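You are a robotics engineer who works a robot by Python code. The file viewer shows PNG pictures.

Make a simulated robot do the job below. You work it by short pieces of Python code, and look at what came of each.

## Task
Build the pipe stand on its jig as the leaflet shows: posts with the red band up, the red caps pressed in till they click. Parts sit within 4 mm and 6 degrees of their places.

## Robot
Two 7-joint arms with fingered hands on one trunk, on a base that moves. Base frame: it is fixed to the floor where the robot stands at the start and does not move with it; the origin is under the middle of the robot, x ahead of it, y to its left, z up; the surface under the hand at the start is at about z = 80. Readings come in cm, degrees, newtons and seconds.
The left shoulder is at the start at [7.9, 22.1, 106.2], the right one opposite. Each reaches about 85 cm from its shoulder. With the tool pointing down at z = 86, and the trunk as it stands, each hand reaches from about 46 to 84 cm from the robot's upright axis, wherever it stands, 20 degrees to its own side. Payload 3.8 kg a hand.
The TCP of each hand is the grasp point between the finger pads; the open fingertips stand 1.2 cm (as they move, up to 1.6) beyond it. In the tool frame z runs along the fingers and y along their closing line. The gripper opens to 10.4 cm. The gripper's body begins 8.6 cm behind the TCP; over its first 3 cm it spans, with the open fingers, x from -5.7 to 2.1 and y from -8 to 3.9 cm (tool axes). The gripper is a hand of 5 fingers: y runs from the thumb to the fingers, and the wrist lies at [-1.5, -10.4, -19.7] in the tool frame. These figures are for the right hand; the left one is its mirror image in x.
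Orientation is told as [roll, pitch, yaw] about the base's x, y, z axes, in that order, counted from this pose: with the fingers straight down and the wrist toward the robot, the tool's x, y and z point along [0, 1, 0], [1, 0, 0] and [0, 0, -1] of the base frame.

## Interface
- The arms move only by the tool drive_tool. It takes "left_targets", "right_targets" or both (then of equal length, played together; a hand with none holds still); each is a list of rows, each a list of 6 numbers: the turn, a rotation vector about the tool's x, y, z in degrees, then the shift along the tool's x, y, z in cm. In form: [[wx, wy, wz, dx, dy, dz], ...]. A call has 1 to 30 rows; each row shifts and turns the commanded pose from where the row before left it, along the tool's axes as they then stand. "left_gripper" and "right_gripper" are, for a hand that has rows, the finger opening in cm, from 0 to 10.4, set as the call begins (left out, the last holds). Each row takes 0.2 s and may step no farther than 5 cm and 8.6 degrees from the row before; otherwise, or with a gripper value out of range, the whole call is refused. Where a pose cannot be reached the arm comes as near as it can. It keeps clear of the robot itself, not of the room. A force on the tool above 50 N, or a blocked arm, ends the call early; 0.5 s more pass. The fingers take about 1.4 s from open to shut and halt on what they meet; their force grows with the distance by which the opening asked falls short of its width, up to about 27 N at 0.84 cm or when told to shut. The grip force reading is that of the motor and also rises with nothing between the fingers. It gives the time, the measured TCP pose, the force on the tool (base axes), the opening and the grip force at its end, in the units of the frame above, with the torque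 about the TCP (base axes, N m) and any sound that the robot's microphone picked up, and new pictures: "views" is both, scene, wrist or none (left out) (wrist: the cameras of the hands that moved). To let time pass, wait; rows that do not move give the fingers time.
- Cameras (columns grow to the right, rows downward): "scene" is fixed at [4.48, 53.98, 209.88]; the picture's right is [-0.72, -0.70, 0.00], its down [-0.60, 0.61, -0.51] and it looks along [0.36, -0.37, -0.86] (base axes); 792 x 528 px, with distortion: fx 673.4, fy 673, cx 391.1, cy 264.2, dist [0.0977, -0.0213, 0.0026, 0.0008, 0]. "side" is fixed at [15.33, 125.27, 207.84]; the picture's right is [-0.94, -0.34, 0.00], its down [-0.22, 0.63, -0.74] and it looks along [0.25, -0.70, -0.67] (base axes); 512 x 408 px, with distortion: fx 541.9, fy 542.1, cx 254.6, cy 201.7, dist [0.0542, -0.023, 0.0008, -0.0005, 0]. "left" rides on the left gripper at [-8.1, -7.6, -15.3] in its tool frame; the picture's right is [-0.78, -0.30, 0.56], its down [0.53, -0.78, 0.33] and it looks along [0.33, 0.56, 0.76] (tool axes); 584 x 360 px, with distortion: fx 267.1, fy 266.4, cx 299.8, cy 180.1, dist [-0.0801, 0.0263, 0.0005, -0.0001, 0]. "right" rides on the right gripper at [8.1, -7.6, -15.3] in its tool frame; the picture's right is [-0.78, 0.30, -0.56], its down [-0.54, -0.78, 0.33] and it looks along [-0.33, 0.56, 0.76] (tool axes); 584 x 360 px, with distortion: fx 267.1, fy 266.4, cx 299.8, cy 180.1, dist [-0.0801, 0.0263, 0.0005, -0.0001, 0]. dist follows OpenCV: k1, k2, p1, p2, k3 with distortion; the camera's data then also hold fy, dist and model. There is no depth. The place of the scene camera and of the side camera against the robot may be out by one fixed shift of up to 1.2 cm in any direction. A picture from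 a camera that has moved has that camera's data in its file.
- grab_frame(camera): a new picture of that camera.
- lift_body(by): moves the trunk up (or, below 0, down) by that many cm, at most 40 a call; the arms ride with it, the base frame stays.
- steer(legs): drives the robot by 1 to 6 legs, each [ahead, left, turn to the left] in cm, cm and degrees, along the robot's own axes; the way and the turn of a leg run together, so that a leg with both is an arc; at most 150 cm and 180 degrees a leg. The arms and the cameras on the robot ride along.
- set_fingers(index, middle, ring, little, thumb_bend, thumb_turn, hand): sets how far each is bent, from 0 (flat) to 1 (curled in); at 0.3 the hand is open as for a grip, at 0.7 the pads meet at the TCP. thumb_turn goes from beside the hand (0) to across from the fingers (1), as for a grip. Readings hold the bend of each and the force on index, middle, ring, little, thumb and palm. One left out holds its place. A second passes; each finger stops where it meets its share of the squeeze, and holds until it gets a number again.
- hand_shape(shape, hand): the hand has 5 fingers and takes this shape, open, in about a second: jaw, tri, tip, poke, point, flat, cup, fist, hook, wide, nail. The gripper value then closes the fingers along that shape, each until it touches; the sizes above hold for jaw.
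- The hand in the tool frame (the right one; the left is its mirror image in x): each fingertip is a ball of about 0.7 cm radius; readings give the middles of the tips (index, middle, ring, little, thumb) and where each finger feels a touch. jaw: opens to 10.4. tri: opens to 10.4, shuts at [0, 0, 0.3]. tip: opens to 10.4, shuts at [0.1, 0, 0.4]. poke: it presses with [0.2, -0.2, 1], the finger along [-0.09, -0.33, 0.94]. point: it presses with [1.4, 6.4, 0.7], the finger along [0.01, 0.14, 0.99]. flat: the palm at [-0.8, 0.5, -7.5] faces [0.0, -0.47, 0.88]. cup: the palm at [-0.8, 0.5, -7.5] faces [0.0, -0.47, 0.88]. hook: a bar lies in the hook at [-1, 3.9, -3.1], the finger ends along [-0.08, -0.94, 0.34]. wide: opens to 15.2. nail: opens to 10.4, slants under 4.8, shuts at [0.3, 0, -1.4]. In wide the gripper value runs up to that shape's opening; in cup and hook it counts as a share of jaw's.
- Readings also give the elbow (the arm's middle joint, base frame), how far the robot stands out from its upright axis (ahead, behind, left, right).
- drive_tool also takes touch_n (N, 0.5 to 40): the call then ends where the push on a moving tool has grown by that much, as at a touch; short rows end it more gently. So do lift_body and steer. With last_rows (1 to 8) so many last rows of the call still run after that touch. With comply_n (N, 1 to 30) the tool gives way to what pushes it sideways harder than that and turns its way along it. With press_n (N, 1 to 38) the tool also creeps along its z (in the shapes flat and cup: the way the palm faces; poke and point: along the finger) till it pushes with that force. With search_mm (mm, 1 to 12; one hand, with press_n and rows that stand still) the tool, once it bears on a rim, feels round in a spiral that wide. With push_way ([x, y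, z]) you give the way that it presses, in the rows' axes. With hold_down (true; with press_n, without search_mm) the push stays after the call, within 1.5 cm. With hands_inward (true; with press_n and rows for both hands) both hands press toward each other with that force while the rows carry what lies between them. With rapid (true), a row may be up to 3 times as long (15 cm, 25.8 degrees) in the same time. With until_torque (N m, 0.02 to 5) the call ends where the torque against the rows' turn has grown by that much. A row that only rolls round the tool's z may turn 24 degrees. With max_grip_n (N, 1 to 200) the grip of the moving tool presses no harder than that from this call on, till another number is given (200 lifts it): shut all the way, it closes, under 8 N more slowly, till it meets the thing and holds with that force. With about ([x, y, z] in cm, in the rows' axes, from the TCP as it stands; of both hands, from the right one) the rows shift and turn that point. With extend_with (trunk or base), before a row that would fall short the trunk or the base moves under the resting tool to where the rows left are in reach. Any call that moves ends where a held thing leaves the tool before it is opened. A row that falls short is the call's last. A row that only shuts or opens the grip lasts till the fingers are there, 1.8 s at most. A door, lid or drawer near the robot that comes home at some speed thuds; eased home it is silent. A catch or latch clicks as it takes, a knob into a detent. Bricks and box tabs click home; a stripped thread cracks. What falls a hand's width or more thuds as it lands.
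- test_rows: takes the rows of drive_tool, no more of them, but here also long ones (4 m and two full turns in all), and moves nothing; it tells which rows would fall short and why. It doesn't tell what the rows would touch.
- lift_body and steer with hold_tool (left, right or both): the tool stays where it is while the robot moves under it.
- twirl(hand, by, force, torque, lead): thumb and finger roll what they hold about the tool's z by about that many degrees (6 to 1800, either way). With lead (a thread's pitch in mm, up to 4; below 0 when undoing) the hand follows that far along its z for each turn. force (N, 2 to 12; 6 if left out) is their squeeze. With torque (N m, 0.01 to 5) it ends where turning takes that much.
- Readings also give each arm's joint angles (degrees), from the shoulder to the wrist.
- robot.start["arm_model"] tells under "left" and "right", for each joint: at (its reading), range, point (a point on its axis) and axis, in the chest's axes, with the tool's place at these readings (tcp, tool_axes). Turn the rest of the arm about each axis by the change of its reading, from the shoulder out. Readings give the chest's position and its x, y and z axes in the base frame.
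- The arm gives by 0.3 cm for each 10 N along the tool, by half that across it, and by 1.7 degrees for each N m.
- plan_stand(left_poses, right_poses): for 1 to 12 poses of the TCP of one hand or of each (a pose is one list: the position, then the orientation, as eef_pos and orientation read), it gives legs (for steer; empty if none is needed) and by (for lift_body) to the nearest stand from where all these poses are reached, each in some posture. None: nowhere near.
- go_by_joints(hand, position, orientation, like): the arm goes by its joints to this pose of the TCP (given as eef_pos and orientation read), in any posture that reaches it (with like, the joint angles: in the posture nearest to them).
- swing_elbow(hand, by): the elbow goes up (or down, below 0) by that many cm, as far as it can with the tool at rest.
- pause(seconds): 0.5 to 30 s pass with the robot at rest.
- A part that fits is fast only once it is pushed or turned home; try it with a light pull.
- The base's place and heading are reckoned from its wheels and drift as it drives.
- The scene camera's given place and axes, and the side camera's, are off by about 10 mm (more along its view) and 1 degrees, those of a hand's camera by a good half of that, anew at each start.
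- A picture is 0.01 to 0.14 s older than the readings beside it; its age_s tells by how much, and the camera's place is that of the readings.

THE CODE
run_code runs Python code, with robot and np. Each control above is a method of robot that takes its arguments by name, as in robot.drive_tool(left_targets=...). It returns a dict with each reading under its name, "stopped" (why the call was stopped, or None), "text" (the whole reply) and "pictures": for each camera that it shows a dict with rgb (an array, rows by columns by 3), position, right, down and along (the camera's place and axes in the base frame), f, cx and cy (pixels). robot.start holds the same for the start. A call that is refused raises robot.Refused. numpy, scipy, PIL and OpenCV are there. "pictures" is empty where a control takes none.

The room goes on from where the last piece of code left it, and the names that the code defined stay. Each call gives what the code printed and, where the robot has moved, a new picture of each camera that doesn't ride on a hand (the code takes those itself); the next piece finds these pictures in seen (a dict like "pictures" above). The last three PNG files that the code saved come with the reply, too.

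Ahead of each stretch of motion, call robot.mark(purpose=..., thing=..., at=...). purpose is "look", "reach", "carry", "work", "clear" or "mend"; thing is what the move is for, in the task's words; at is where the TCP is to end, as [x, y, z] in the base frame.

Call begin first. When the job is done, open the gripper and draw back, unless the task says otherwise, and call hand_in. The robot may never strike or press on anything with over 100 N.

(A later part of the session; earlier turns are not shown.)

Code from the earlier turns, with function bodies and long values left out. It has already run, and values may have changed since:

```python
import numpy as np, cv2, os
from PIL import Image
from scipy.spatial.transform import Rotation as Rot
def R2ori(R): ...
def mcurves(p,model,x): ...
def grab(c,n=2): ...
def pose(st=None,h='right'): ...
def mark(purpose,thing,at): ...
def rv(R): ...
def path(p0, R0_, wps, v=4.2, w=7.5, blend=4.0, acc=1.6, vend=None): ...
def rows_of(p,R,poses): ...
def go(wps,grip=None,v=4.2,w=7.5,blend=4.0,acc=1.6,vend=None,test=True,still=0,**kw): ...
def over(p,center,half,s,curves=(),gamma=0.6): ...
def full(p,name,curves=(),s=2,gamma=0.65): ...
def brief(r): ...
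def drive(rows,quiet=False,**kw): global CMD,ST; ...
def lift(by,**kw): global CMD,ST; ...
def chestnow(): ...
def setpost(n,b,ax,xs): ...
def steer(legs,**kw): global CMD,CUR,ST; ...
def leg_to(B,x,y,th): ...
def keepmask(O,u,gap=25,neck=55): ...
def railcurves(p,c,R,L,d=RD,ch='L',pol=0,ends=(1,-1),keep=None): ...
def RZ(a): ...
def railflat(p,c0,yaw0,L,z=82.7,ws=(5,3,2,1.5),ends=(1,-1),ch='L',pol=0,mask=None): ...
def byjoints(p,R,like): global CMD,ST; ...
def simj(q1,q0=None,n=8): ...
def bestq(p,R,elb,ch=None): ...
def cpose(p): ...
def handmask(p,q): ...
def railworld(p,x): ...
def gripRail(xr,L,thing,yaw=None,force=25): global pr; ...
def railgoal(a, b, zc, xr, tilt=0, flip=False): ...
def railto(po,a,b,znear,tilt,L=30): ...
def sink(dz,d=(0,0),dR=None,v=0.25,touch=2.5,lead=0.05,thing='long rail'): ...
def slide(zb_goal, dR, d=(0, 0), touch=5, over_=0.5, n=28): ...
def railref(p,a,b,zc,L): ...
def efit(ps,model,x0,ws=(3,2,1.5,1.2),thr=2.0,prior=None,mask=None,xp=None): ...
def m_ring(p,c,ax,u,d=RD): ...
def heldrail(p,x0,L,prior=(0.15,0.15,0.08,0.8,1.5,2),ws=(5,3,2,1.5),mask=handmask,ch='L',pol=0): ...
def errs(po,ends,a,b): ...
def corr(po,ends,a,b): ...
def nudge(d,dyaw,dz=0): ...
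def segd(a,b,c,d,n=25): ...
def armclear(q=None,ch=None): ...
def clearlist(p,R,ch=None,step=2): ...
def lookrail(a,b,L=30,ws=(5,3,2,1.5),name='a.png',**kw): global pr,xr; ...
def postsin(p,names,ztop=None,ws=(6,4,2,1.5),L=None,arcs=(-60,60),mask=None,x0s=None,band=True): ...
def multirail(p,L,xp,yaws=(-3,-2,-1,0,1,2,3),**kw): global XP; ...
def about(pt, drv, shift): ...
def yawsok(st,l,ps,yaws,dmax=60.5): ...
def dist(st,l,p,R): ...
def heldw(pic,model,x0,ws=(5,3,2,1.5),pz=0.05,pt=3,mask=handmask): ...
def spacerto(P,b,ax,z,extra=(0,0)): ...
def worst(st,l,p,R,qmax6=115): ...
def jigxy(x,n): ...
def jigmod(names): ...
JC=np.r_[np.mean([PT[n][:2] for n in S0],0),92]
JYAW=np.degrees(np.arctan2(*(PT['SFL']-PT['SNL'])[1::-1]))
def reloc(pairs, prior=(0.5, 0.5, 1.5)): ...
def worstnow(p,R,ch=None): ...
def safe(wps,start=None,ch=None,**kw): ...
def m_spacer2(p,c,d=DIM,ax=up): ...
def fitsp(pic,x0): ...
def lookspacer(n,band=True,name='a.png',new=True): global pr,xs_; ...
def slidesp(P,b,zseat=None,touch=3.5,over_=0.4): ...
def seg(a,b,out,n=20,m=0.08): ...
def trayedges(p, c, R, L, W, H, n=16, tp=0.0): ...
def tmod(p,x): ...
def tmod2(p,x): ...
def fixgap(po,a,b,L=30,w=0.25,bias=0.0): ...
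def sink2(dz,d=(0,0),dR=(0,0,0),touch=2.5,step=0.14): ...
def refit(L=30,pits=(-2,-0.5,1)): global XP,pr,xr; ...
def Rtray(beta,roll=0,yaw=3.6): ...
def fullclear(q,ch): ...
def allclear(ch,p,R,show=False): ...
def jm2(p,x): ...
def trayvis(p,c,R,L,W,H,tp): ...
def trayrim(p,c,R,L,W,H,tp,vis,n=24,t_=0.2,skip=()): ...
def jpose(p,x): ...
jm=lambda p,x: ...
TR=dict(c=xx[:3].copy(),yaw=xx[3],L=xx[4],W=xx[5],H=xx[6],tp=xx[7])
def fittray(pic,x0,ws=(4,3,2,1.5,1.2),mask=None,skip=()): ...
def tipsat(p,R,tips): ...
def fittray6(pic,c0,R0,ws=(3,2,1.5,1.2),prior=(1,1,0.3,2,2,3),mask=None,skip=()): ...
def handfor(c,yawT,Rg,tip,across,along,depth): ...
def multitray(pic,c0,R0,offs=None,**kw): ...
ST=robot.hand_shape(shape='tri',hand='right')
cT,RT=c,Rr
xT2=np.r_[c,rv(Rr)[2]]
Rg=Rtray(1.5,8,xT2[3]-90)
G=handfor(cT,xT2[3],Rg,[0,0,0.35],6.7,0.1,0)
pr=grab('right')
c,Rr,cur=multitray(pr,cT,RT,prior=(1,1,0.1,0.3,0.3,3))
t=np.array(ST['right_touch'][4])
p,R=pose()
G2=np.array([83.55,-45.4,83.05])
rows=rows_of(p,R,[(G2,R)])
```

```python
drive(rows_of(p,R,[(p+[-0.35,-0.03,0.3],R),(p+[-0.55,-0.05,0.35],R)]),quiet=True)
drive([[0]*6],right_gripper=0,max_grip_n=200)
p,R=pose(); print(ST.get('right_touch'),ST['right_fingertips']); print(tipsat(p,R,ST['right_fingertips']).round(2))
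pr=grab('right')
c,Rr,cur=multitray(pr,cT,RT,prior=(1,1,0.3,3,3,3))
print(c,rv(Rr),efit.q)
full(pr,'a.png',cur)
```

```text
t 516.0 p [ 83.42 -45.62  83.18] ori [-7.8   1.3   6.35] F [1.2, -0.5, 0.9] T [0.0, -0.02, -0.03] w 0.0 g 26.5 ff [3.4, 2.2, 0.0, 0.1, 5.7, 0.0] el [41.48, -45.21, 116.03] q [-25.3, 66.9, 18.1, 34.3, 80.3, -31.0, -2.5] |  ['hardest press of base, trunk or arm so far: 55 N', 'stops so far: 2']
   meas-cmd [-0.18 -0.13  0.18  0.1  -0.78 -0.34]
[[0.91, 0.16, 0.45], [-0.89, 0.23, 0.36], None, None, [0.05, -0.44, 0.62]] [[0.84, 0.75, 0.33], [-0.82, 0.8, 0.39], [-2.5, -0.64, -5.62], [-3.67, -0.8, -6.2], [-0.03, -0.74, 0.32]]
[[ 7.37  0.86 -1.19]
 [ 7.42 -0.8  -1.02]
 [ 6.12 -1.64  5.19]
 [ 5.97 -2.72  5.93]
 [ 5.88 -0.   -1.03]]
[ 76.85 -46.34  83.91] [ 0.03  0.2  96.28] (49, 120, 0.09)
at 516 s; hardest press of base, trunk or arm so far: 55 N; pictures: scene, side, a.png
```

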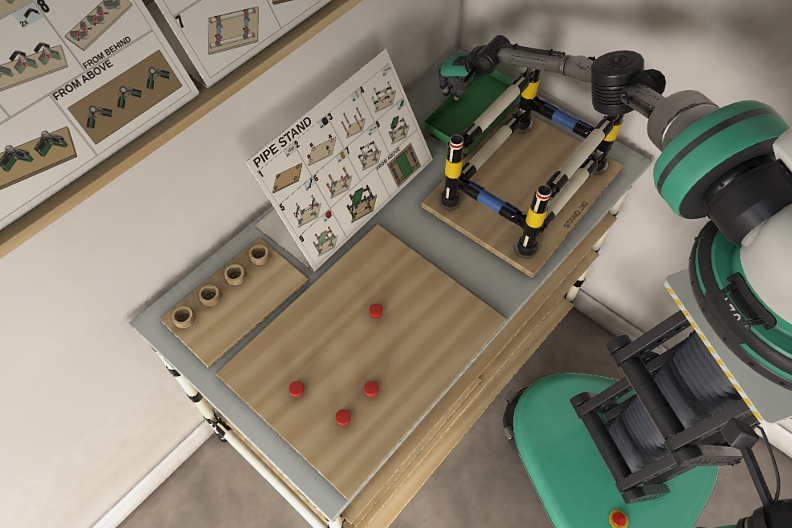

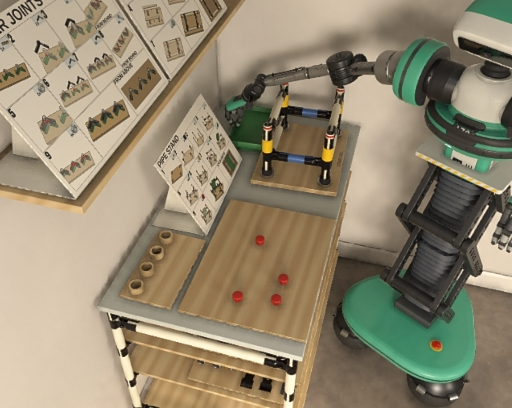

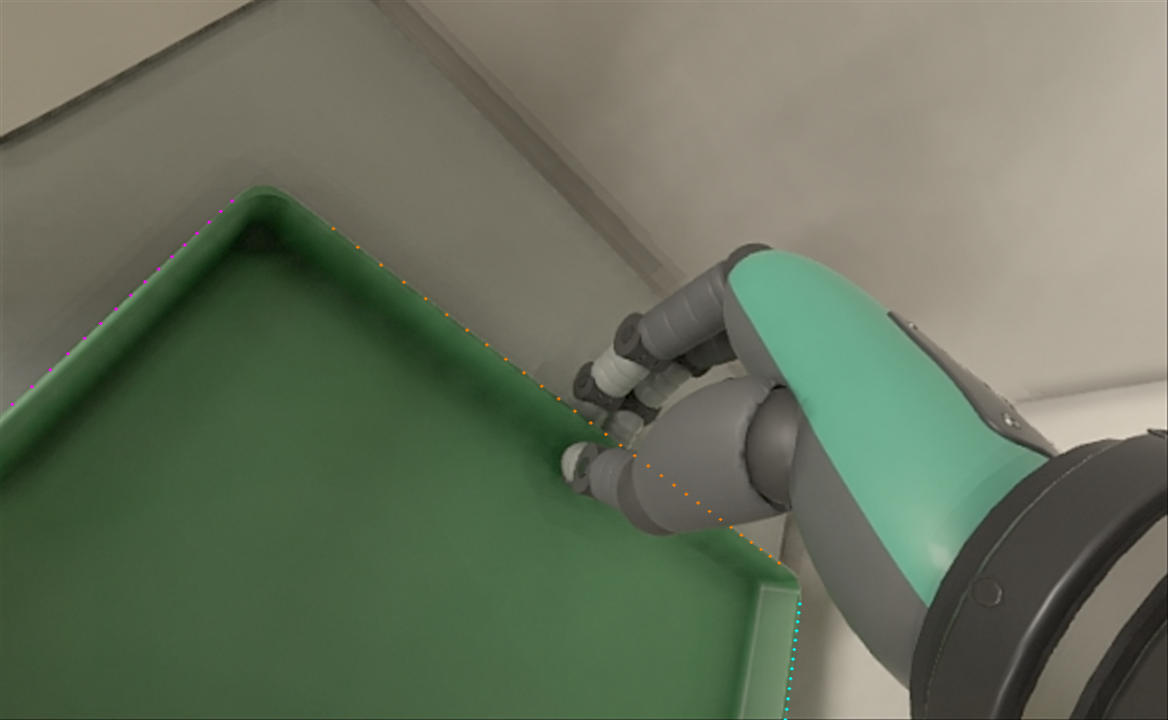

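```python
ST=robot.pause(seconds=0.5); brief(ST); print(ST['right_bend'],ST.get('right_touch'),ST['right_fingertips'],ST.get('right_mean force'))
```

```text
t 516.5 p [ 83.54 -45.53  83.18] ori [-7.8   1.4   6.25] F [0.9, -0.4, 0.9] T [0.01, -0.03, -0.02] w 0.0 g 27.1 ff [14.4, 11.8, 0.0, 0.1, 25.8, 0.0] el [41.22, -45.26, 116.08] q [-25.3, 66.8, 18.0, 34.3, 80.3, -30.8, -2.3] |  ['hardest press of base, trunk or arm so far: 55 N', 'stops so far: 2']
[0.7, 0.7, 0.98, 0.99, 0.7, 1.0] [[0.89, 0.22, 0.35], [-0.91, 0.21, 0.26], None, None, [0.03, -0.1, 0.19]] [[0.83, 0.59, 0.44], [-0.91, 0.62, 0.29], [-2.51, -0.71, -5.95], [-3.6, -0.81, -6.57], [-0.03, -0.59, 0.2]] [0.98, -0.13, 1.56]
at 517 s; hardest press of base, trunk or arm so far: 55 N; pictures: scene, side
```

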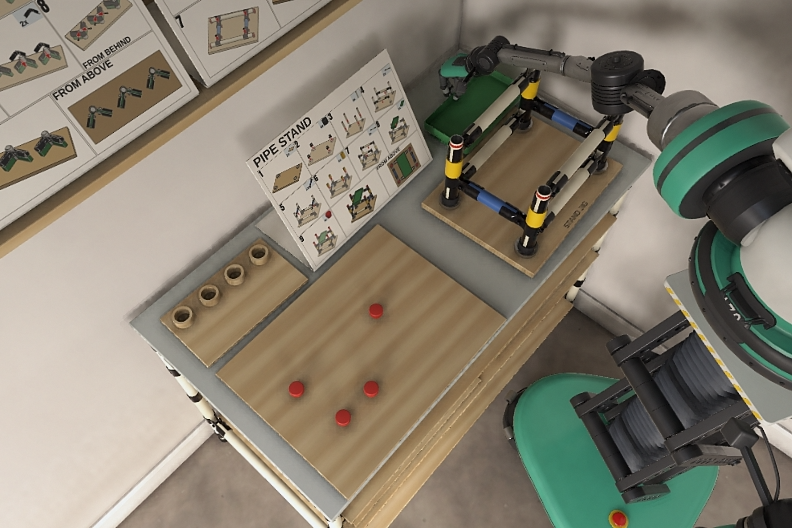

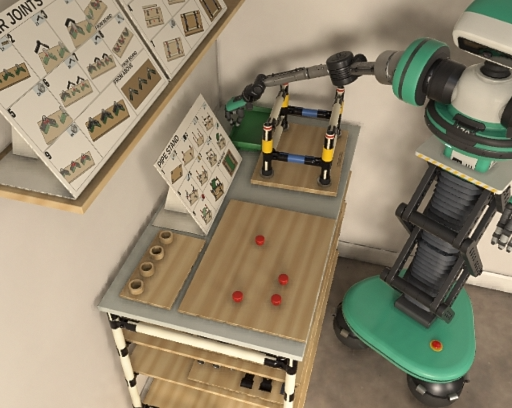

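```python
p,R=pose(); cT,RT=c,Rr; rel0=(R.T@(cT-p),R.T@RT)
mark('carry','green tray',p+[0.3,0,4])
go([(p+[0.3,0,4],None)],v=0.8,w=1,acc=0.3)
print(ST['right_bend'],ST.get('right_touch'),ST['right_fingertips'])
def heldtray(pic,rel,droops=(0,5,10,15,20,25,30),**kw):
    p,R=pose(); best=None
    for dr in droops:
        piv=np.array([0,0,0.3]); Q=Rot.from_rotvec([-dr,0,0],degrees=True).as_matrix()
        r=fittray6(pic,R@(Q@(rel[0]-piv)+piv)+p,R@Q@rel[1],prior=(0.3,0.3,0.3,5,5,3),**kw)
        if efit.q[2] is None: continue
        sc=efit.q[0]/(1+3*efit.q[2]); print(dr,r[0],R2ori_(r[1]),efit.q)
        if best is None or sc>best[0]: best=(sc,r)
    return best[1]
def R2ori_(M): return Rot.from_matrix(M).as_euler('xyz',degrees=True)
pr=grab('right'); r=heldtray(pr,rel0); full(pr,'a.png',r[2])
ps=grab('scene'); Image.fromarray(over(ps,(470,100),(70,60),8,[],0.7)).save('b.png')
pd=grab('side'); Image.fromarray(over(pd,(250,120),(50,45),10,[],0.7)).save('c.png')
```

```text
t 518.3 p [ 83.51 -45.57  87.06] ori [-7.9   1.1   6.35] F [-0.7, 0.6, -2.5] T [0.01, -0.14, 0.0] w 0.0 g 27.3 ff [12.9, 11.6, 0.1, 0.0, 24.8, 0.0] el [40.9, -47.79, 118.59] q [-43.6, 68.9, 32.2, 43.7, 79.5, -33.2, 4.6] |  ['hardest press of base, trunk or arm so far: 55 N', 'stops so far: 2']
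   meas-cmd [-0.44 -0.08  0.07  0.01 -0.99 -0.33]
[0.7, 0.71, 1.0, 1.0, 0.7, 1.0] [[0.72, 0.08, 0.47], [-0.65, 0.11, 0.53], None, None, [-0.1, -0.19, 0.13]] [[0.7, 0.48, 0.43], [-0.8, 0.51, 0.31], [-2.47, -0.45, -6.43], [-3.72, -0.46, -6.97], [-0.04, -0.68, 0.19]]
0 [ 76.58 -46.58  87.35] [-9.25 -1.04 96.97] (32, 120, 0.09)
5 [ 76.65 -46.31  86.78] [-9.05  2.28 96.52] (47, 120, 0.01)
10 [ 76.78 -46.3   86.65] [-7.56  1.58 96.91] (36, 120, 0.01)
15 [ 76.86 -46.63  86.02] [-15.34  -0.26  97.93] (20, 120, 0.0)
20 [ 77.04 -46.69  85.47] [-20.54  -0.68  98.15] (19, 120, 0.09)
25 [ 77.27 -46.74  84.95] [-24.96  -1.21  98.46] (21, 120, 0.1)
30 [ 77.54 -46.8   84.44] [-29.38  -0.95  98.32] (19, 120, 0.08)
at 518 s; hardest press of base, trunk or arm so far: 55 N; pictures: scene, side, a.png, b.png, c.png
```

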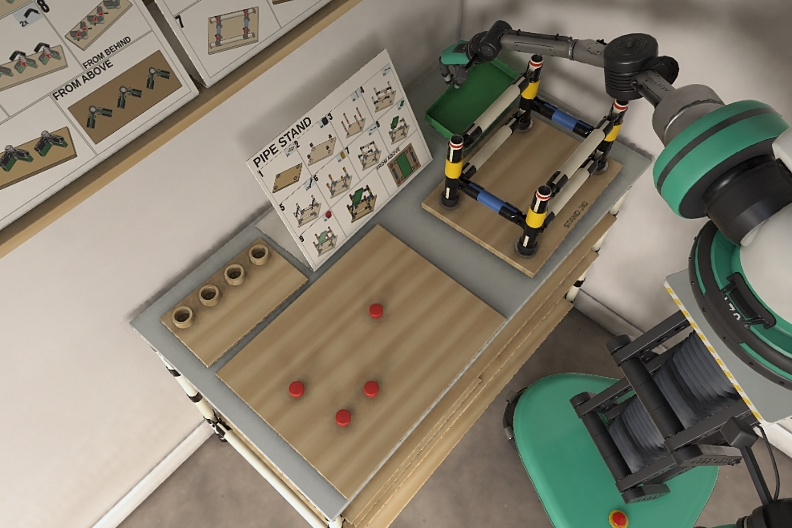

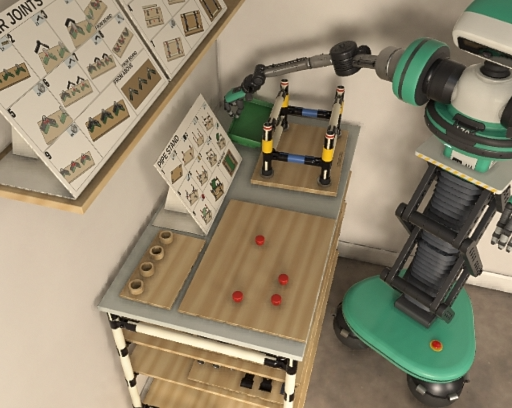

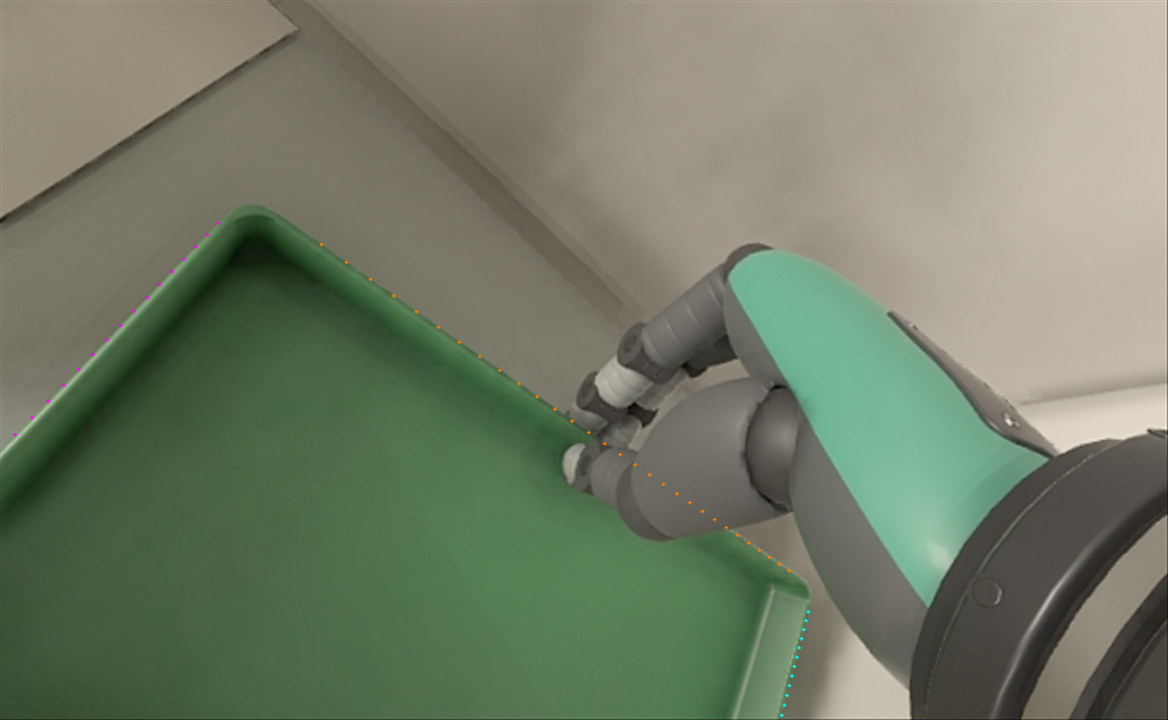

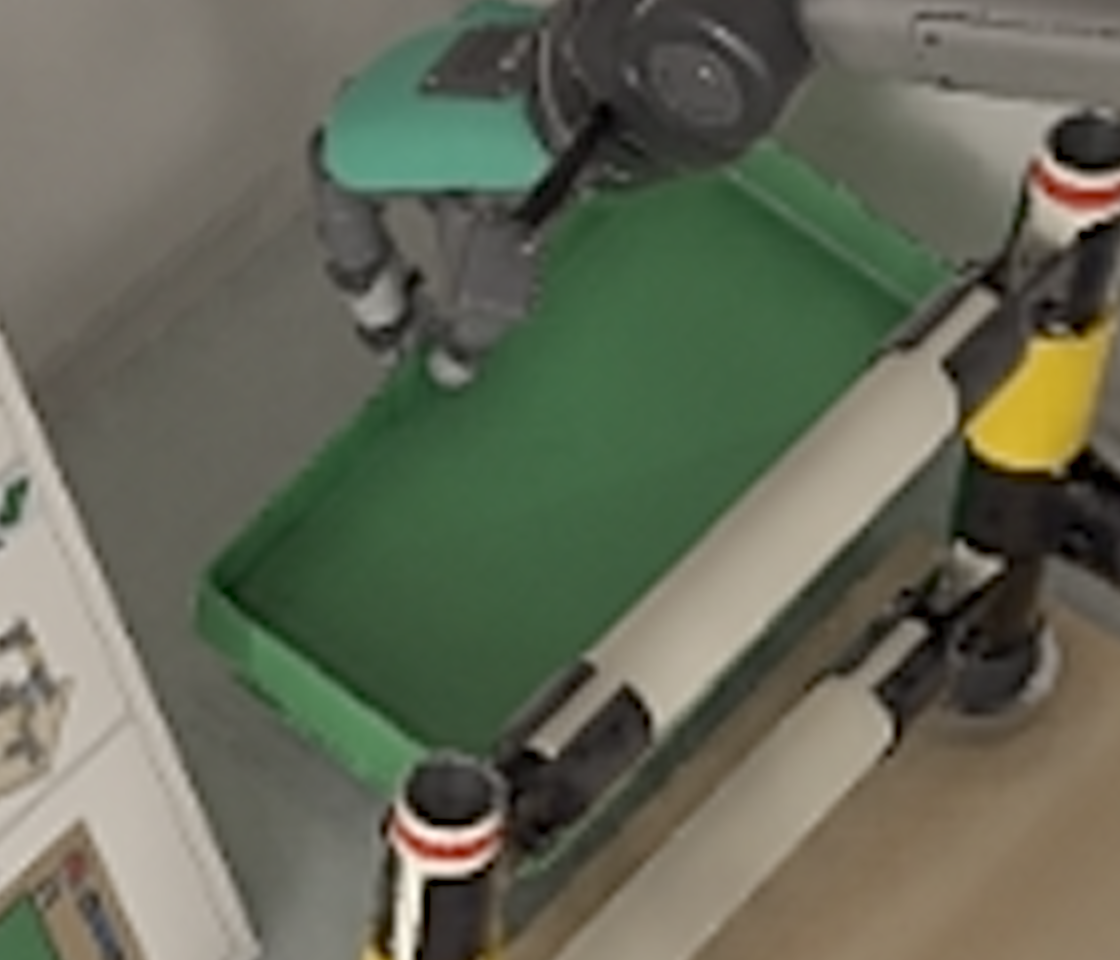

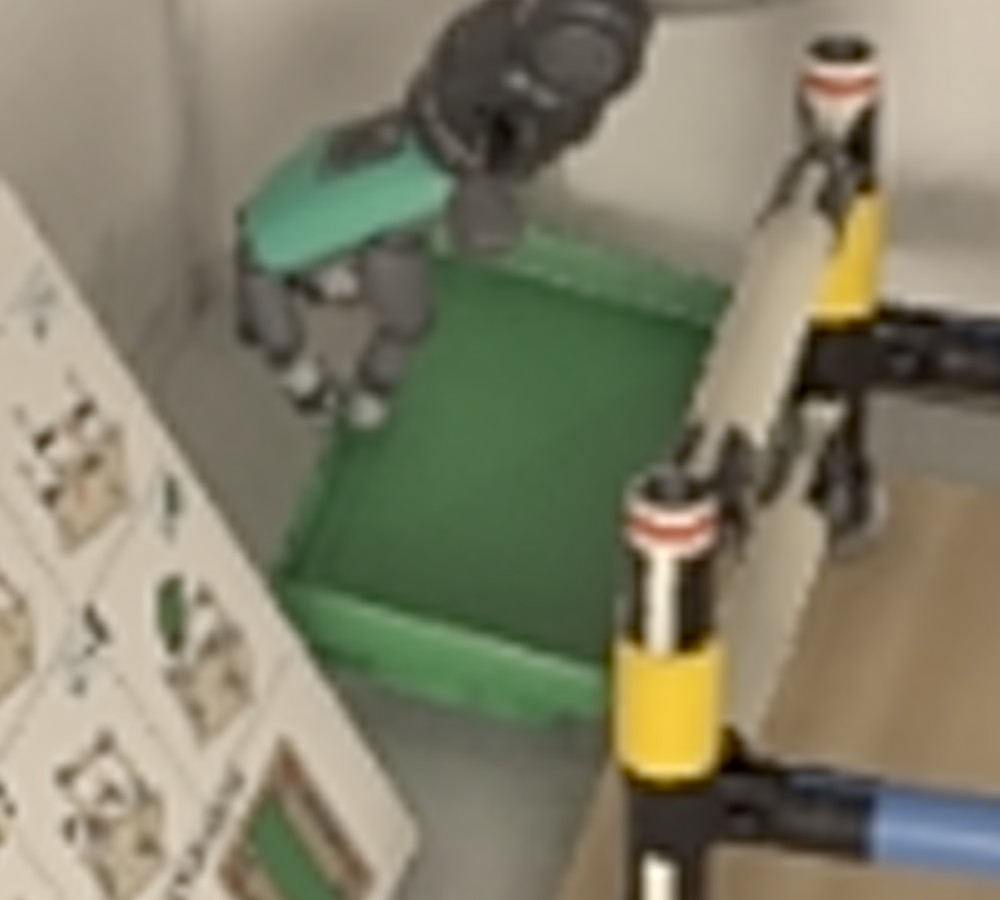

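```python
p,R=pose(); relT=(R.T@(r[0]-p),R.T@r[1]); print(relT[0],rv(relT[1]))
def handT(c,yaw,rel=None,tilt=0):
    rel=rel or relT
    RTw=RZ(yaw)@Rot.from_rotvec([tilt,0,0],degrees=True).as_matrix(); Rh=RTw@rel[1].T; return np.array(c)-Rh@rel[0],Rh
ch=chestnow(); ch2=(ch[0],ch[1]+[0,0,6])
W=[handT([76.6,-45.8,101],96.5),handT([75.5,-44.5,109.3],94),handT([66,-40,109.5],55),handT([JC[0],JC[1],109.0],JYAW)]
for w_ in W: print(w_[0].round(1),R2ori(w_[1]),allclear(ch2,*w_), (w_[0]+w_[1]@[-1.5,-10.4,-19.7]).round(1))
Pf=handT([JC[0],JC[1],103.6],JYAW); print(Pf[0],allclear(ch2,*Pf,True))
print(safe(W,start=(p+[0,0,6],R),ch=ch2,v=2.5,w=5,blend=3,acc=0.5))
```

```text
[ 0.08 -6.89  0.4 ] [169.64   0.56  -8.34]
[ 83.4 -45.1 100.2] [-5.64 10.16  6.38] d60.4 n68 min[14.2 16.4 11.3 11.6] max18.0 [ 76.7 -45.4 121.5]
[ 82.3 -44.1 108.5] [-5.64 10.16  3.88] d58.0 n53 min[18.6 23.5 11.4  9. ] max25.1 [ 75.6 -44.1 129.8]
[ 71.6 -44.  108.7] [ -5.64  10.16 -35.12] d48.0 n41 min[13.3 23.2  1.9  4.7] max24.8 [ 66.3 -39.7 130. ]
[ 53.9 -43.8 108.2] [ -5.64  10.16 -83.55] d35.2 n24 min[ 7.5 25.7  0.9 21.5] max27.3 [ 53.6 -37.  129.5]
    [152  32 110 120 155 -21  99] [ 41 -26 152] [22.2 20.6 40.2 21.5]
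    [164  36 108 120 130 -27 119] [ 40 -31 154] [22.2 20.6 41.9 21.5]
    [ -63   32   70  120   48 -114  117] [ 27 -56 122] [16.  20.6 16.8  1.2]
    [  25    7   83  120  -53 -110   35] [ 30 -22 107] [ 4.5 20.6  2.7 21.5]
    [  36    6   87  120  -61 -102   29] [ 31 -18 109] [ 5.3 20.6  3.4 21.5]
    [ 47   6  91 120 -68 -93  25] [ 33 -14 112] [ 7.9 20.6  6.2 21.5]
    [ 58   6  95 120 -75 -83  22] [ 35 -11 116] [11.3 20.6 10.  21.5]
    [ 69   8  99 120 -82 -74  20] [ 36  -9 121] [15.  20.6 14.2 21.5]
    [ 80  10 102 120 -88 -64  19] [ 38  -8 126] [18.2 20.6 18.5 21.5]
    [ 91  12 105 120 -95 -54  19] [ 39  -8 131] [20.7 20.6 22.7 21.5]
    [ 101   15  107  120 -104  -44   21] [ 40 -10 136] [22.2 20.6 26.7 21.5]
    [ 112   19  109  120 -114  -35   26] [ 41 -12 141] [22.2 20.6 30.4 21.5]
    [ 123   22  110  120 -130  -27   37] [ 41 -15 145] [22.2 20.6 33.8 21.5]
    [ 134   26  111  120 -155  -21   56] [ 41 -19 149] [22.2 20.6 36.7 21.5]
[ 53.95 -43.78 102.79] d36.1 n27 min[ 4.5 20.6  2.7  1.2] max22.2
worst elbow clearance [7, 7, 8, 10, 11, 11, 11, 11, 10, 8, 7, 5, 4, 3, 2, 2, 1, 0, -1, -1, -1, -1, -1, -1, 0, 0, 1, 1]
-1.3141766849015157
at 518 s; hardest press of base, trunk or arm so far: 55 N; pictures: none, as the robot has not moved
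```

```python
ch2=(ch[0],ch[1]+[0,0,9])
W=[handT([76.5,-45.8,103],96.5,tilt=-2),handT([75.5,-44.5,109.3],94),handT([66,-40,109.5],55),handT([JC[0],JC[1],108.5],JYAW)]
for w_ in W: print(w_[0].round(1),R2ori(w_[1]),allclear(ch2,*w_))
print(safe(W,start=(p+[0,0,9],R),ch=ch2,v=2.5,w=5,blend=3,acc=0.5))
print(Pf[0],allclear(ch2,*Pf))
for q in path(p+[0,0,9],R,W,2.5,5,3,0.5,None):
    cc=q[0]+q[1]@relT[0]; RR=q[1]@relT[1]
    K=np.array([cc+RR@np.array([a*13,b*6.85,-3.9]) for a in(-1,1) for b in (-1,1)])
    print(q[0].round(1),'lowest %.1f'%K[:,2].min(),'minx %.1f'%K[:,0].min(),'miny %.1f'%K[:,1].min(),'maxx %.1f'%K[:,0].max())
```

```text
[ 83.3 -45.1 102.4] [-5.63  8.16  6.38] d59.8 n65 min[15.9 17.6 12.8 10.9] max19.3
[ 82.3 -44.1 108.5] [-5.64 10.16  3.88] d58.3 n56 min[19.6 23.5 13.1  9.3] max25.1
[ 71.6 -44.  108.7] [ -5.64  10.16 -35.12] d48.3 n42 min[14.2 23.2  3.5  4. ] max24.8
[ 53.9 -43.8 107.7] [ -5.64  10.16 -83.55] d35.7 n25 min[ 8.1 25.2  3.3 21.5] max26.8
worst elbow clearance [9, 10, 10, 11, 12, 12, 12, 11, 9, 8, 7, 5, 5, 4, 3, 2, 2, 1, 1, 1, 1, 2, 2, 2, 3, 3, 3]
1.0034759248964118
[ 53.95 -43.78 102.79] d36.9 n32 min[ 6.2 20.6  5.   1.1] max22.2
[ 83.5 -45.5  96.5] lowest 91.0 minx 69.0 miny -60.1 maxx 85.4
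[ 83.5 -45.5  97.5] lowest 92.3 minx 68.9 miny -60.0 maxx 85.3
[ 83.4 -45.3  99. ] lowest 94.2 minx 68.7 miny -59.8 maxx 85.2
[ 83.4 -45.2 100.9] lowest 96.8 minx 68.5 miny -59.6 maxx 85.0
[ 83.1 -44.9 103.4] lowest 99.8 minx 68.3 miny -59.2 maxx 84.6
[ 82.8 -44.5 105.7] lowest 102.4 minx 68.0 miny -58.6 maxx 84.0
[ 82.2 -44.2 107.6] lowest 104.4 minx 67.8 miny -57.9 maxx 82.9
[ 81.2 -44.1 108.4] lowest 105.3 minx 67.4 miny -57.0 maxx 81.2
[ 79.8 -44.1 108.5] lowest 105.4 minx 65.0 miny -56.9 maxx 81.0
[ 78.5 -44.  108.6] lowest 105.5 minx 62.8 miny -56.8 maxx 80.7
[ 77.1 -44.  108.6] lowest 105.5 minx 60.6 miny -56.5 maxx 80.5
[ 75.8 -44.  108.6] lowest 105.5 minx 58.5 miny -56.2 maxx 80.2
[ 74.4 -44.  108.6] lowest 105.5 minx 56.6 miny -55.8 maxx 79.9
[ 73.1 -44.  108.7] lowest 105.6 minx 54.8 miny -55.2 maxx 79.5
[ 71.6 -44.  108.7] lowest 105.6 minx 53.0 miny -54.6 maxx 79.0
[ 70.  -44.  108.6] lowest 105.5 minx 51.2 miny -54.0 maxx 78.3
[ 68.2 -43.9 108.5] lowest 105.4 minx 49.4 miny -53.2 maxx 77.3
[ 66.4 -43.9 108.4] lowest 105.3 minx 47.7 miny -52.4 maxx 76.3
[ 64.7 -43.9 108.3] lowest 105.2 minx 46.1 miny -51.5 maxx 75.2
[ 62.9 -43.9 108.2] lowest 105.1 minx 44.7 miny -50.6 maxx 74.0
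[ 61.1 -43.9 108.1] lowest 105.0 minx 43.4 miny -49.6 maxx 72.8
[ 59.3 -43.8 108. ] lowest 104.9 minx 42.3 miny -48.5 maxx 71.5
[ 57.5 -43.8 107.9] lowest 104.8 minx 41.2 miny -47.5 maxx 70.0
[ 56.1 -43.8 107.8] lowest 104.7 minx 40.5 miny -46.6 maxx 68.8
[ 55.  -43.8 107.7] lowest 104.7 minx 40.0 miny -45.9 maxx 67.9
[ 54.3 -43.8 107.7] lowest 104.6 minx 39.7 miny -45.5 maxx 67.2
[ 53.9 -43.8 107.7] lowest 104.6 minx 39.5 miny -45.3 maxx 66.9
at 518 s; hardest press of base, trunk or arm so far: 55 N; pictures: none, as the robot has not moved
```

```python
mark('carry','green tray',handT([JC[0],JC[1],108.5],JYAW)[0])
lift(9)
print(ST['right_bend'],ST.get('right_touch'))
pr=grab('right'); r=heldtray(pr,relT,droops=(-2,0,2,4,7,10)); full(pr,'a.png',r[2])
```

```text
t 520.0 p [ 83.62 -45.63  95.9 ] ori [-7.8   1.2   6.35] F [0.9, 0.5, -2.3] T [0.05, -0.14, 0.03] w 0.0 g 26.9 ff [13.0, 11.4, 0.1, 0.0, 24.7, 0.0] el [39.32, -46.39, 123.23] q [-23.4, 59.1, 44.0, 42.1, 52.6, -43.8, -2.7] |  ['hardest press of base, trunk or arm so far: 55 N', 'stops so far: 2']
chest [-3.91, -25.61, 136.16] [-43.1, 2.5]
[0.7, 0.71, 1.0, 1.0, 0.7, 1.0] [[0.58, 0.11, 0.46], [-0.61, 0.06, 0.54], None, None, [-0.12, -0.32, 0.18]]
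-2 [ 76.69 -46.47  95.57] [-10.3    2.22  97.13] (48, 120, 0.09)
0 [ 76.7  -46.46  95.54] [-10.4    2.35  97.06] (48, 120, 0.1)
2 [ 76.72 -46.43  95.49] [-10.57   2.56  96.95] (48, 120, 0.08)
4 [ 76.72 -46.43  95.49] [-10.59   2.6   96.93] (48, 120, 0.09)
7 [ 76.73 -46.41  95.44] [-10.86   2.79  96.84] (48, 120, 0.08)
10 [ 76.91 -46.14  94.84] [-13.7    4.94  95.67] (42, 120, 0.09)
at 520 s; hardest press of base, trunk or arm so far: 55 N; pictures: scene, side, a.png
```

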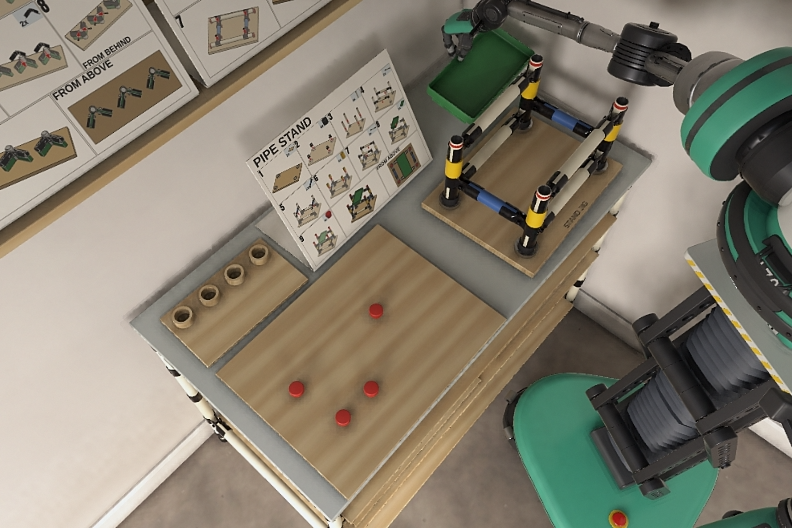

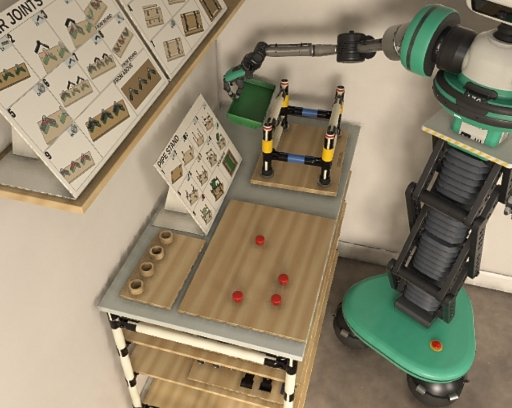

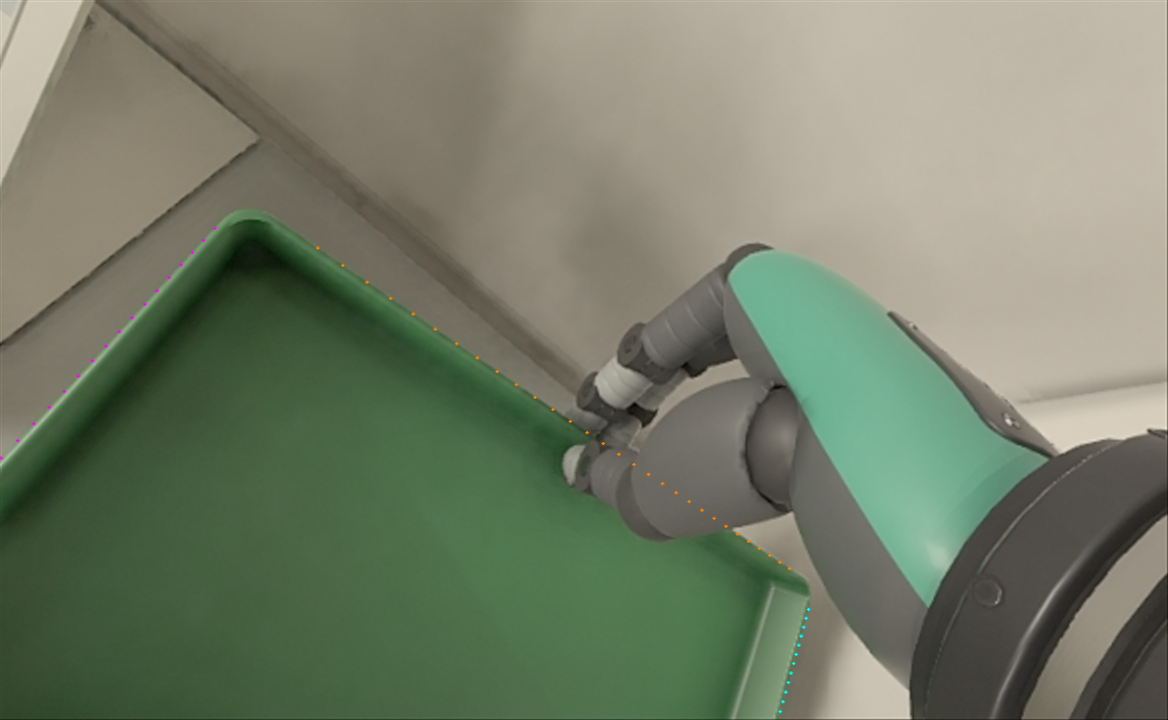

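```python
ps=grab('scene'); pd=grab('side')
p,R=pose(); r=heldtray(pr,relT,droops=(1.5,))
a=fittray6(ps,r[0],r[1],prior=(1,1,1,3,3,3),ws=(2,1.5,1.2)); print(a[0],R2ori_(a[1]),efit.q)
b=fittray6(pd,r[0],r[1],prior=(1,1,1,3,3,3),ws=(2,1.5,1.2)); print(b[0],R2ori_(b[1]),efit.q)
Image.fromarray(over(ps,(480,75),(70,60),8,a[2],0.7)).save('b.png')
Image.fromarray(over(pd,(255,100),(50,45),10,b[2],0.7)).save('c.png')
```

```text
1.5 [ 76.71 -46.45  95.51] [-10.54   2.45  97.01] (48, 120, 0.08)
[ 76.6  -46.42  95.68] [-10.64   1.63  97.23] (71, 90, 0.1)
[ 76.21 -46.15  96.37] [-11.66  -0.48  98.16] (70, 90, 0.09)
at 520 s; hardest press of base, trunk or arm so far: 55 N; pictures: b.png, c.png
```

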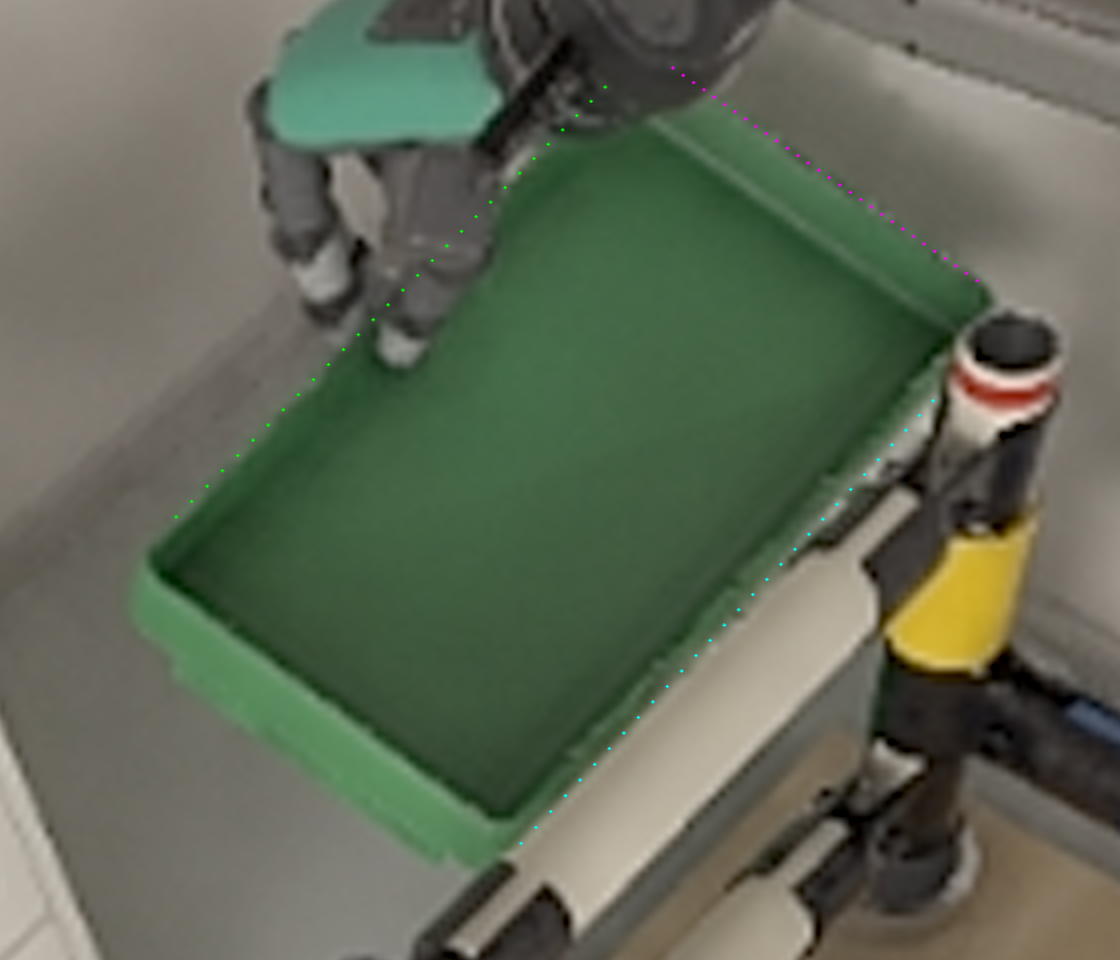

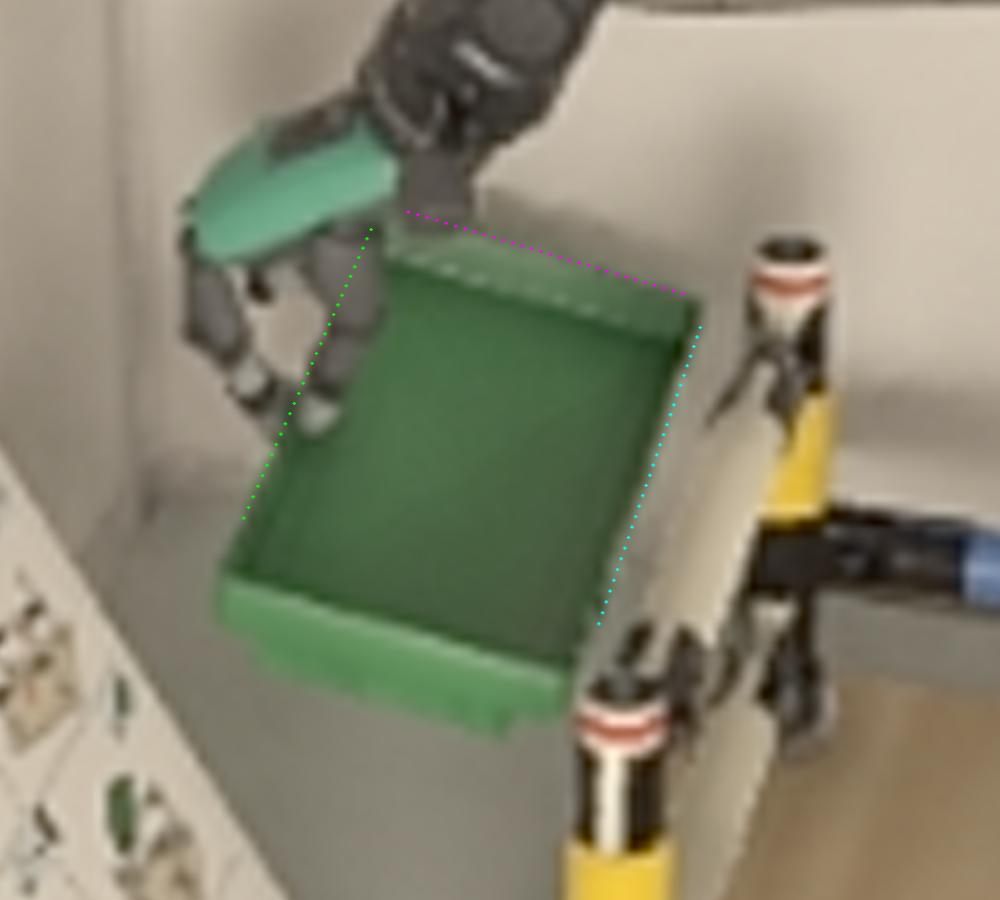

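```python
p,R=pose()
cc=np.array([76.66,-46.43,95.6]); RR=Rot.from_euler('xyz',[-12,1.9,97.1],degrees=True).as_matrix()
relT=(R.T@(cc+[0,0,-0.15]-p),R.T@RR)
W=[handT([76.6,-45.8,103],96.5,tilt=-3),handT([75.5,-44.5,109.8],94),handT([66,-40,110],55),handT([JC[0],JC[1],107.8],JYAW)]
for w_ in W: print(w_[0].round(1),R2ori(w_[1]),allclear(chestnow(),*w_))
print(safe(W,v=2.5,w=5,blend=3,acc=0.5))
mark('carry','green tray',W[-1][0])
go(W,v=2.5,w=5,blend=3,acc=0.5)
print(ST['right_bend'],ST.get('right_touch'),fullclear(ST['right_joint angles'],chestnow()))
pr=grab('right'); r=heldtray(pr,relT,droops=(-2,0,2,4,7)); full(pr,'a.png',r[2])
```

```text
[ 83.6 -45.1 102.3] [-6.01 10.22  5.78] d60.9 n68 min[16.8 18.3 15.2 11.8] max19.9
[ 82.4 -44.1 108.8] [-6.05 13.22  3.28] d59.6 n65 min[20.8 24.5 15.6 10.6] max26.1
[ 71.6 -44.  109. ] [ -6.05  13.22 -35.72] d49.7 n41 min[15.5 23.6  5.2  4.7] max25.2
[ 53.9 -43.9 106.8] [ -6.05  13.22 -84.15] d36.6 n25 min[ 8.5 24.6  3.6 20.3] max26.2
worst elbow clearance [9, 10, 12, 13, 14, 15, 15, 13, 12, 10, 9, 8, 6, 5, 5, 4, 3, 2, 2, 2, 2, 2, 2, 3, 3, 3, 3]
1.916836722191979
t 525.9 p [ 54.13 -43.73 107.11] ori [ -6.2   12.9  -84.25] F [-0.9, -0.8, -1.3] T [-0.13, -0.01, 0.01] w 0.0 g 26.8 ff [13.5, 12.7, 0.1, 0.0, 26.2, 0.1] el [24.86, -58.23, 124.89] q [-63.2, 33.1, 71.9, 119.0, 50.6, -115.4, 116.2] |  ['hardest press of base, trunk or arm so far: 55 N', 'stops so far: 2']
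   meas-cmd [ 0.2   0.13  0.33 -0.33  0.13 -0.06]
[0.71, 0.7, 1.0, 1.0, 0.7, 1.0] [[0.77, 0.01, 0.51], [-0.66, 0.18, 0.62], None, None, [-0.12, -0.33, 0.12]] [19.3  24.84 18.98  0.74]
-2 [ 53.43 -36.71 108.29] [2.69 0.7  5.92] (14, 120, 0.08)
0 [ 53.39 -36.72 108.1 ] [2.62 1.43 5.92] (13, 120, 0.1)
2 [ 53.38 -36.81 107.89] [1.26 2.25 8.03] (16, 120, 0.07)
4 [ 53.09 -36.97 107.51] [1.45 3.03 7.87] (18, 120, 0.1)
7 [ 53.34 -37.02 107.38] [0.05 4.32 9.86] (32, 120, 0.09)
at 526 s; hardest press of base, trunk or arm so far: 55 N; pictures: scene, side, a.png
```

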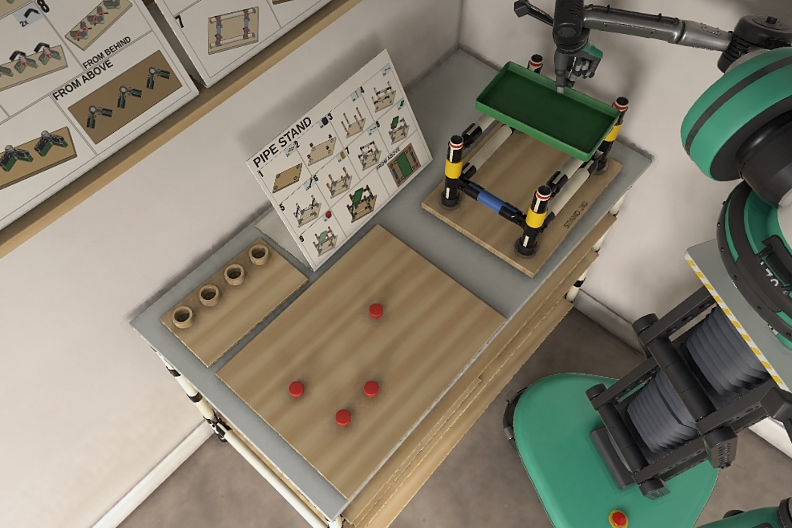

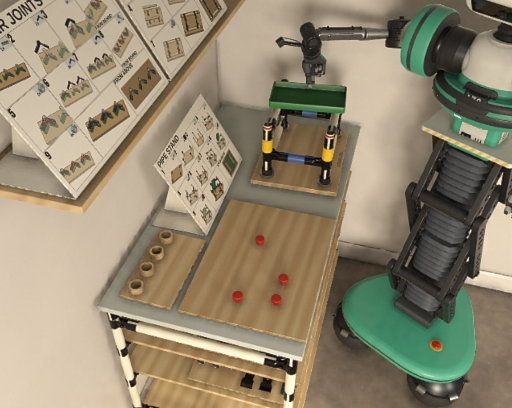

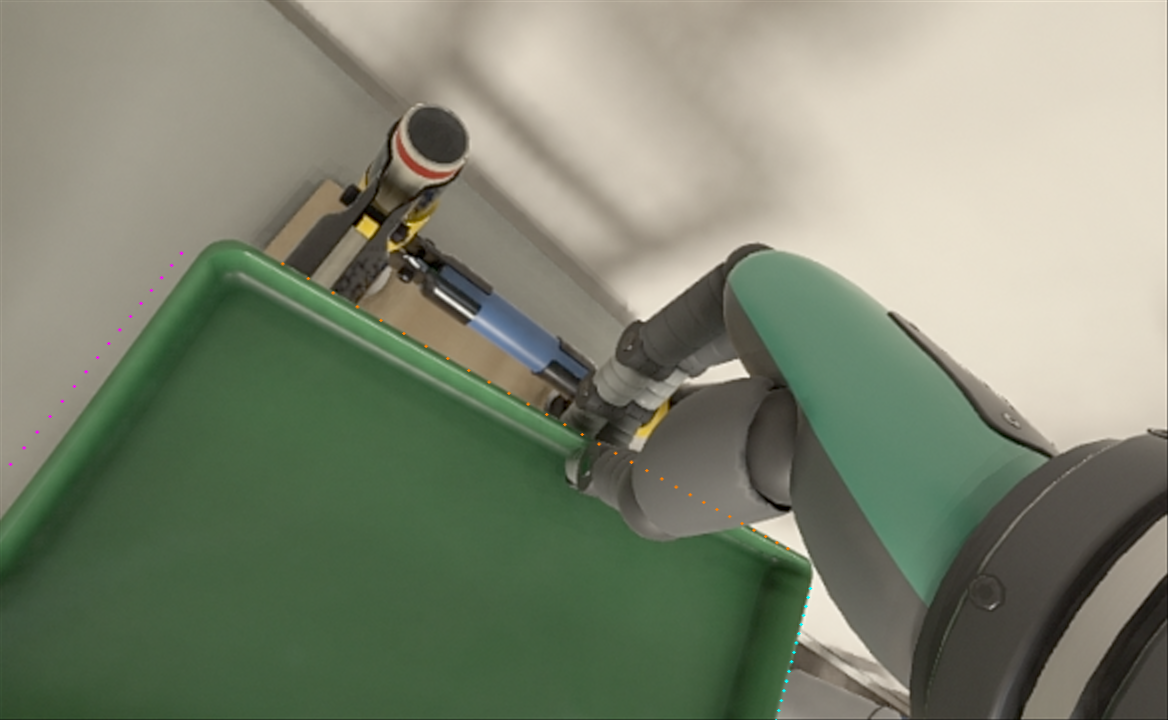

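```python
ps=grab('scene'); pd=grab('side')
def jointtray(pics,c0,R0,ws=(4,3,2,1.5,1.2),prior=(1,1,1,5,5,5)):
    vis={p['cam']:trayvis(p,c0,R0,TR['L'],TR['W'],TR['H'],TR['tp']) for p in pics}
    cr=lambda x:(c0+x[:3],Rot.from_rotvec(x[3:],degrees=True).as_matrix()@R0)
    mod=lambda p,x:trayrim(p,*cr(x),TR['L'],TR['W'],TR['H'],TR['tp'],vis[p['cam']],n=30)
    x=efit(pics,mod,np.zeros(6),ws=ws,prior=list(prior)); return cr(x)+([mcurves(p,mod,x) for p in pics],)
best=None
for e in [(0,0,6.5),(-2,2,9),(-4,3,9),(-4,0,9),(-2,4,11),(0,2,10)]:
    R0=Rot.from_euler('xyz',e,degrees=True).as_matrix(); p,R=pose()
    c0=p+[0,0,0.7]+R0@[-0.05,6.8,0]
    a=jointtray([pr,ps,pd],c0,R0); print(a[0],R2ori_(a[1]),efit.q)
    if best is None or efit.q[0]>best[0]: best=(efit.q[0],a)
a=best[1]
full(pr,'a.png',a[2][0])
Image.fromarray(over(ps,(545,130),(100,90),6,a[2][1],0.7)).save('b.png')
Image.fromarray(over(pd,(305,110),(60,50),9,a[2][2],0.7)).save('c.png')
```

```text
[ 52.5  -37.05 108.04] [ 0.75 -0.6  11.15] (212, 330, 0.2)
[ 52.5  -37.05 108.04] [ 0.74 -0.59 11.15] (213, 330, 0.19)
[ 52.5  -37.05 108.04] [ 0.75 -0.58 11.15] (213, 330, 0.19)
[ 52.5  -37.05 108.04] [ 0.74 -0.59 11.15] (213, 330, 0.19)
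[ 52.5  -37.05 108.04] [ 0.74 -0.6  11.16] (215, 330, 0.18)
[ 52.5  -37.05 108.04] [ 0.76 -0.58 11.15] (211, 330, 0.19)
at 526 s; hardest press of base, trunk or arm so far: 55 N; pictures: a.png, b.png, c.png
```

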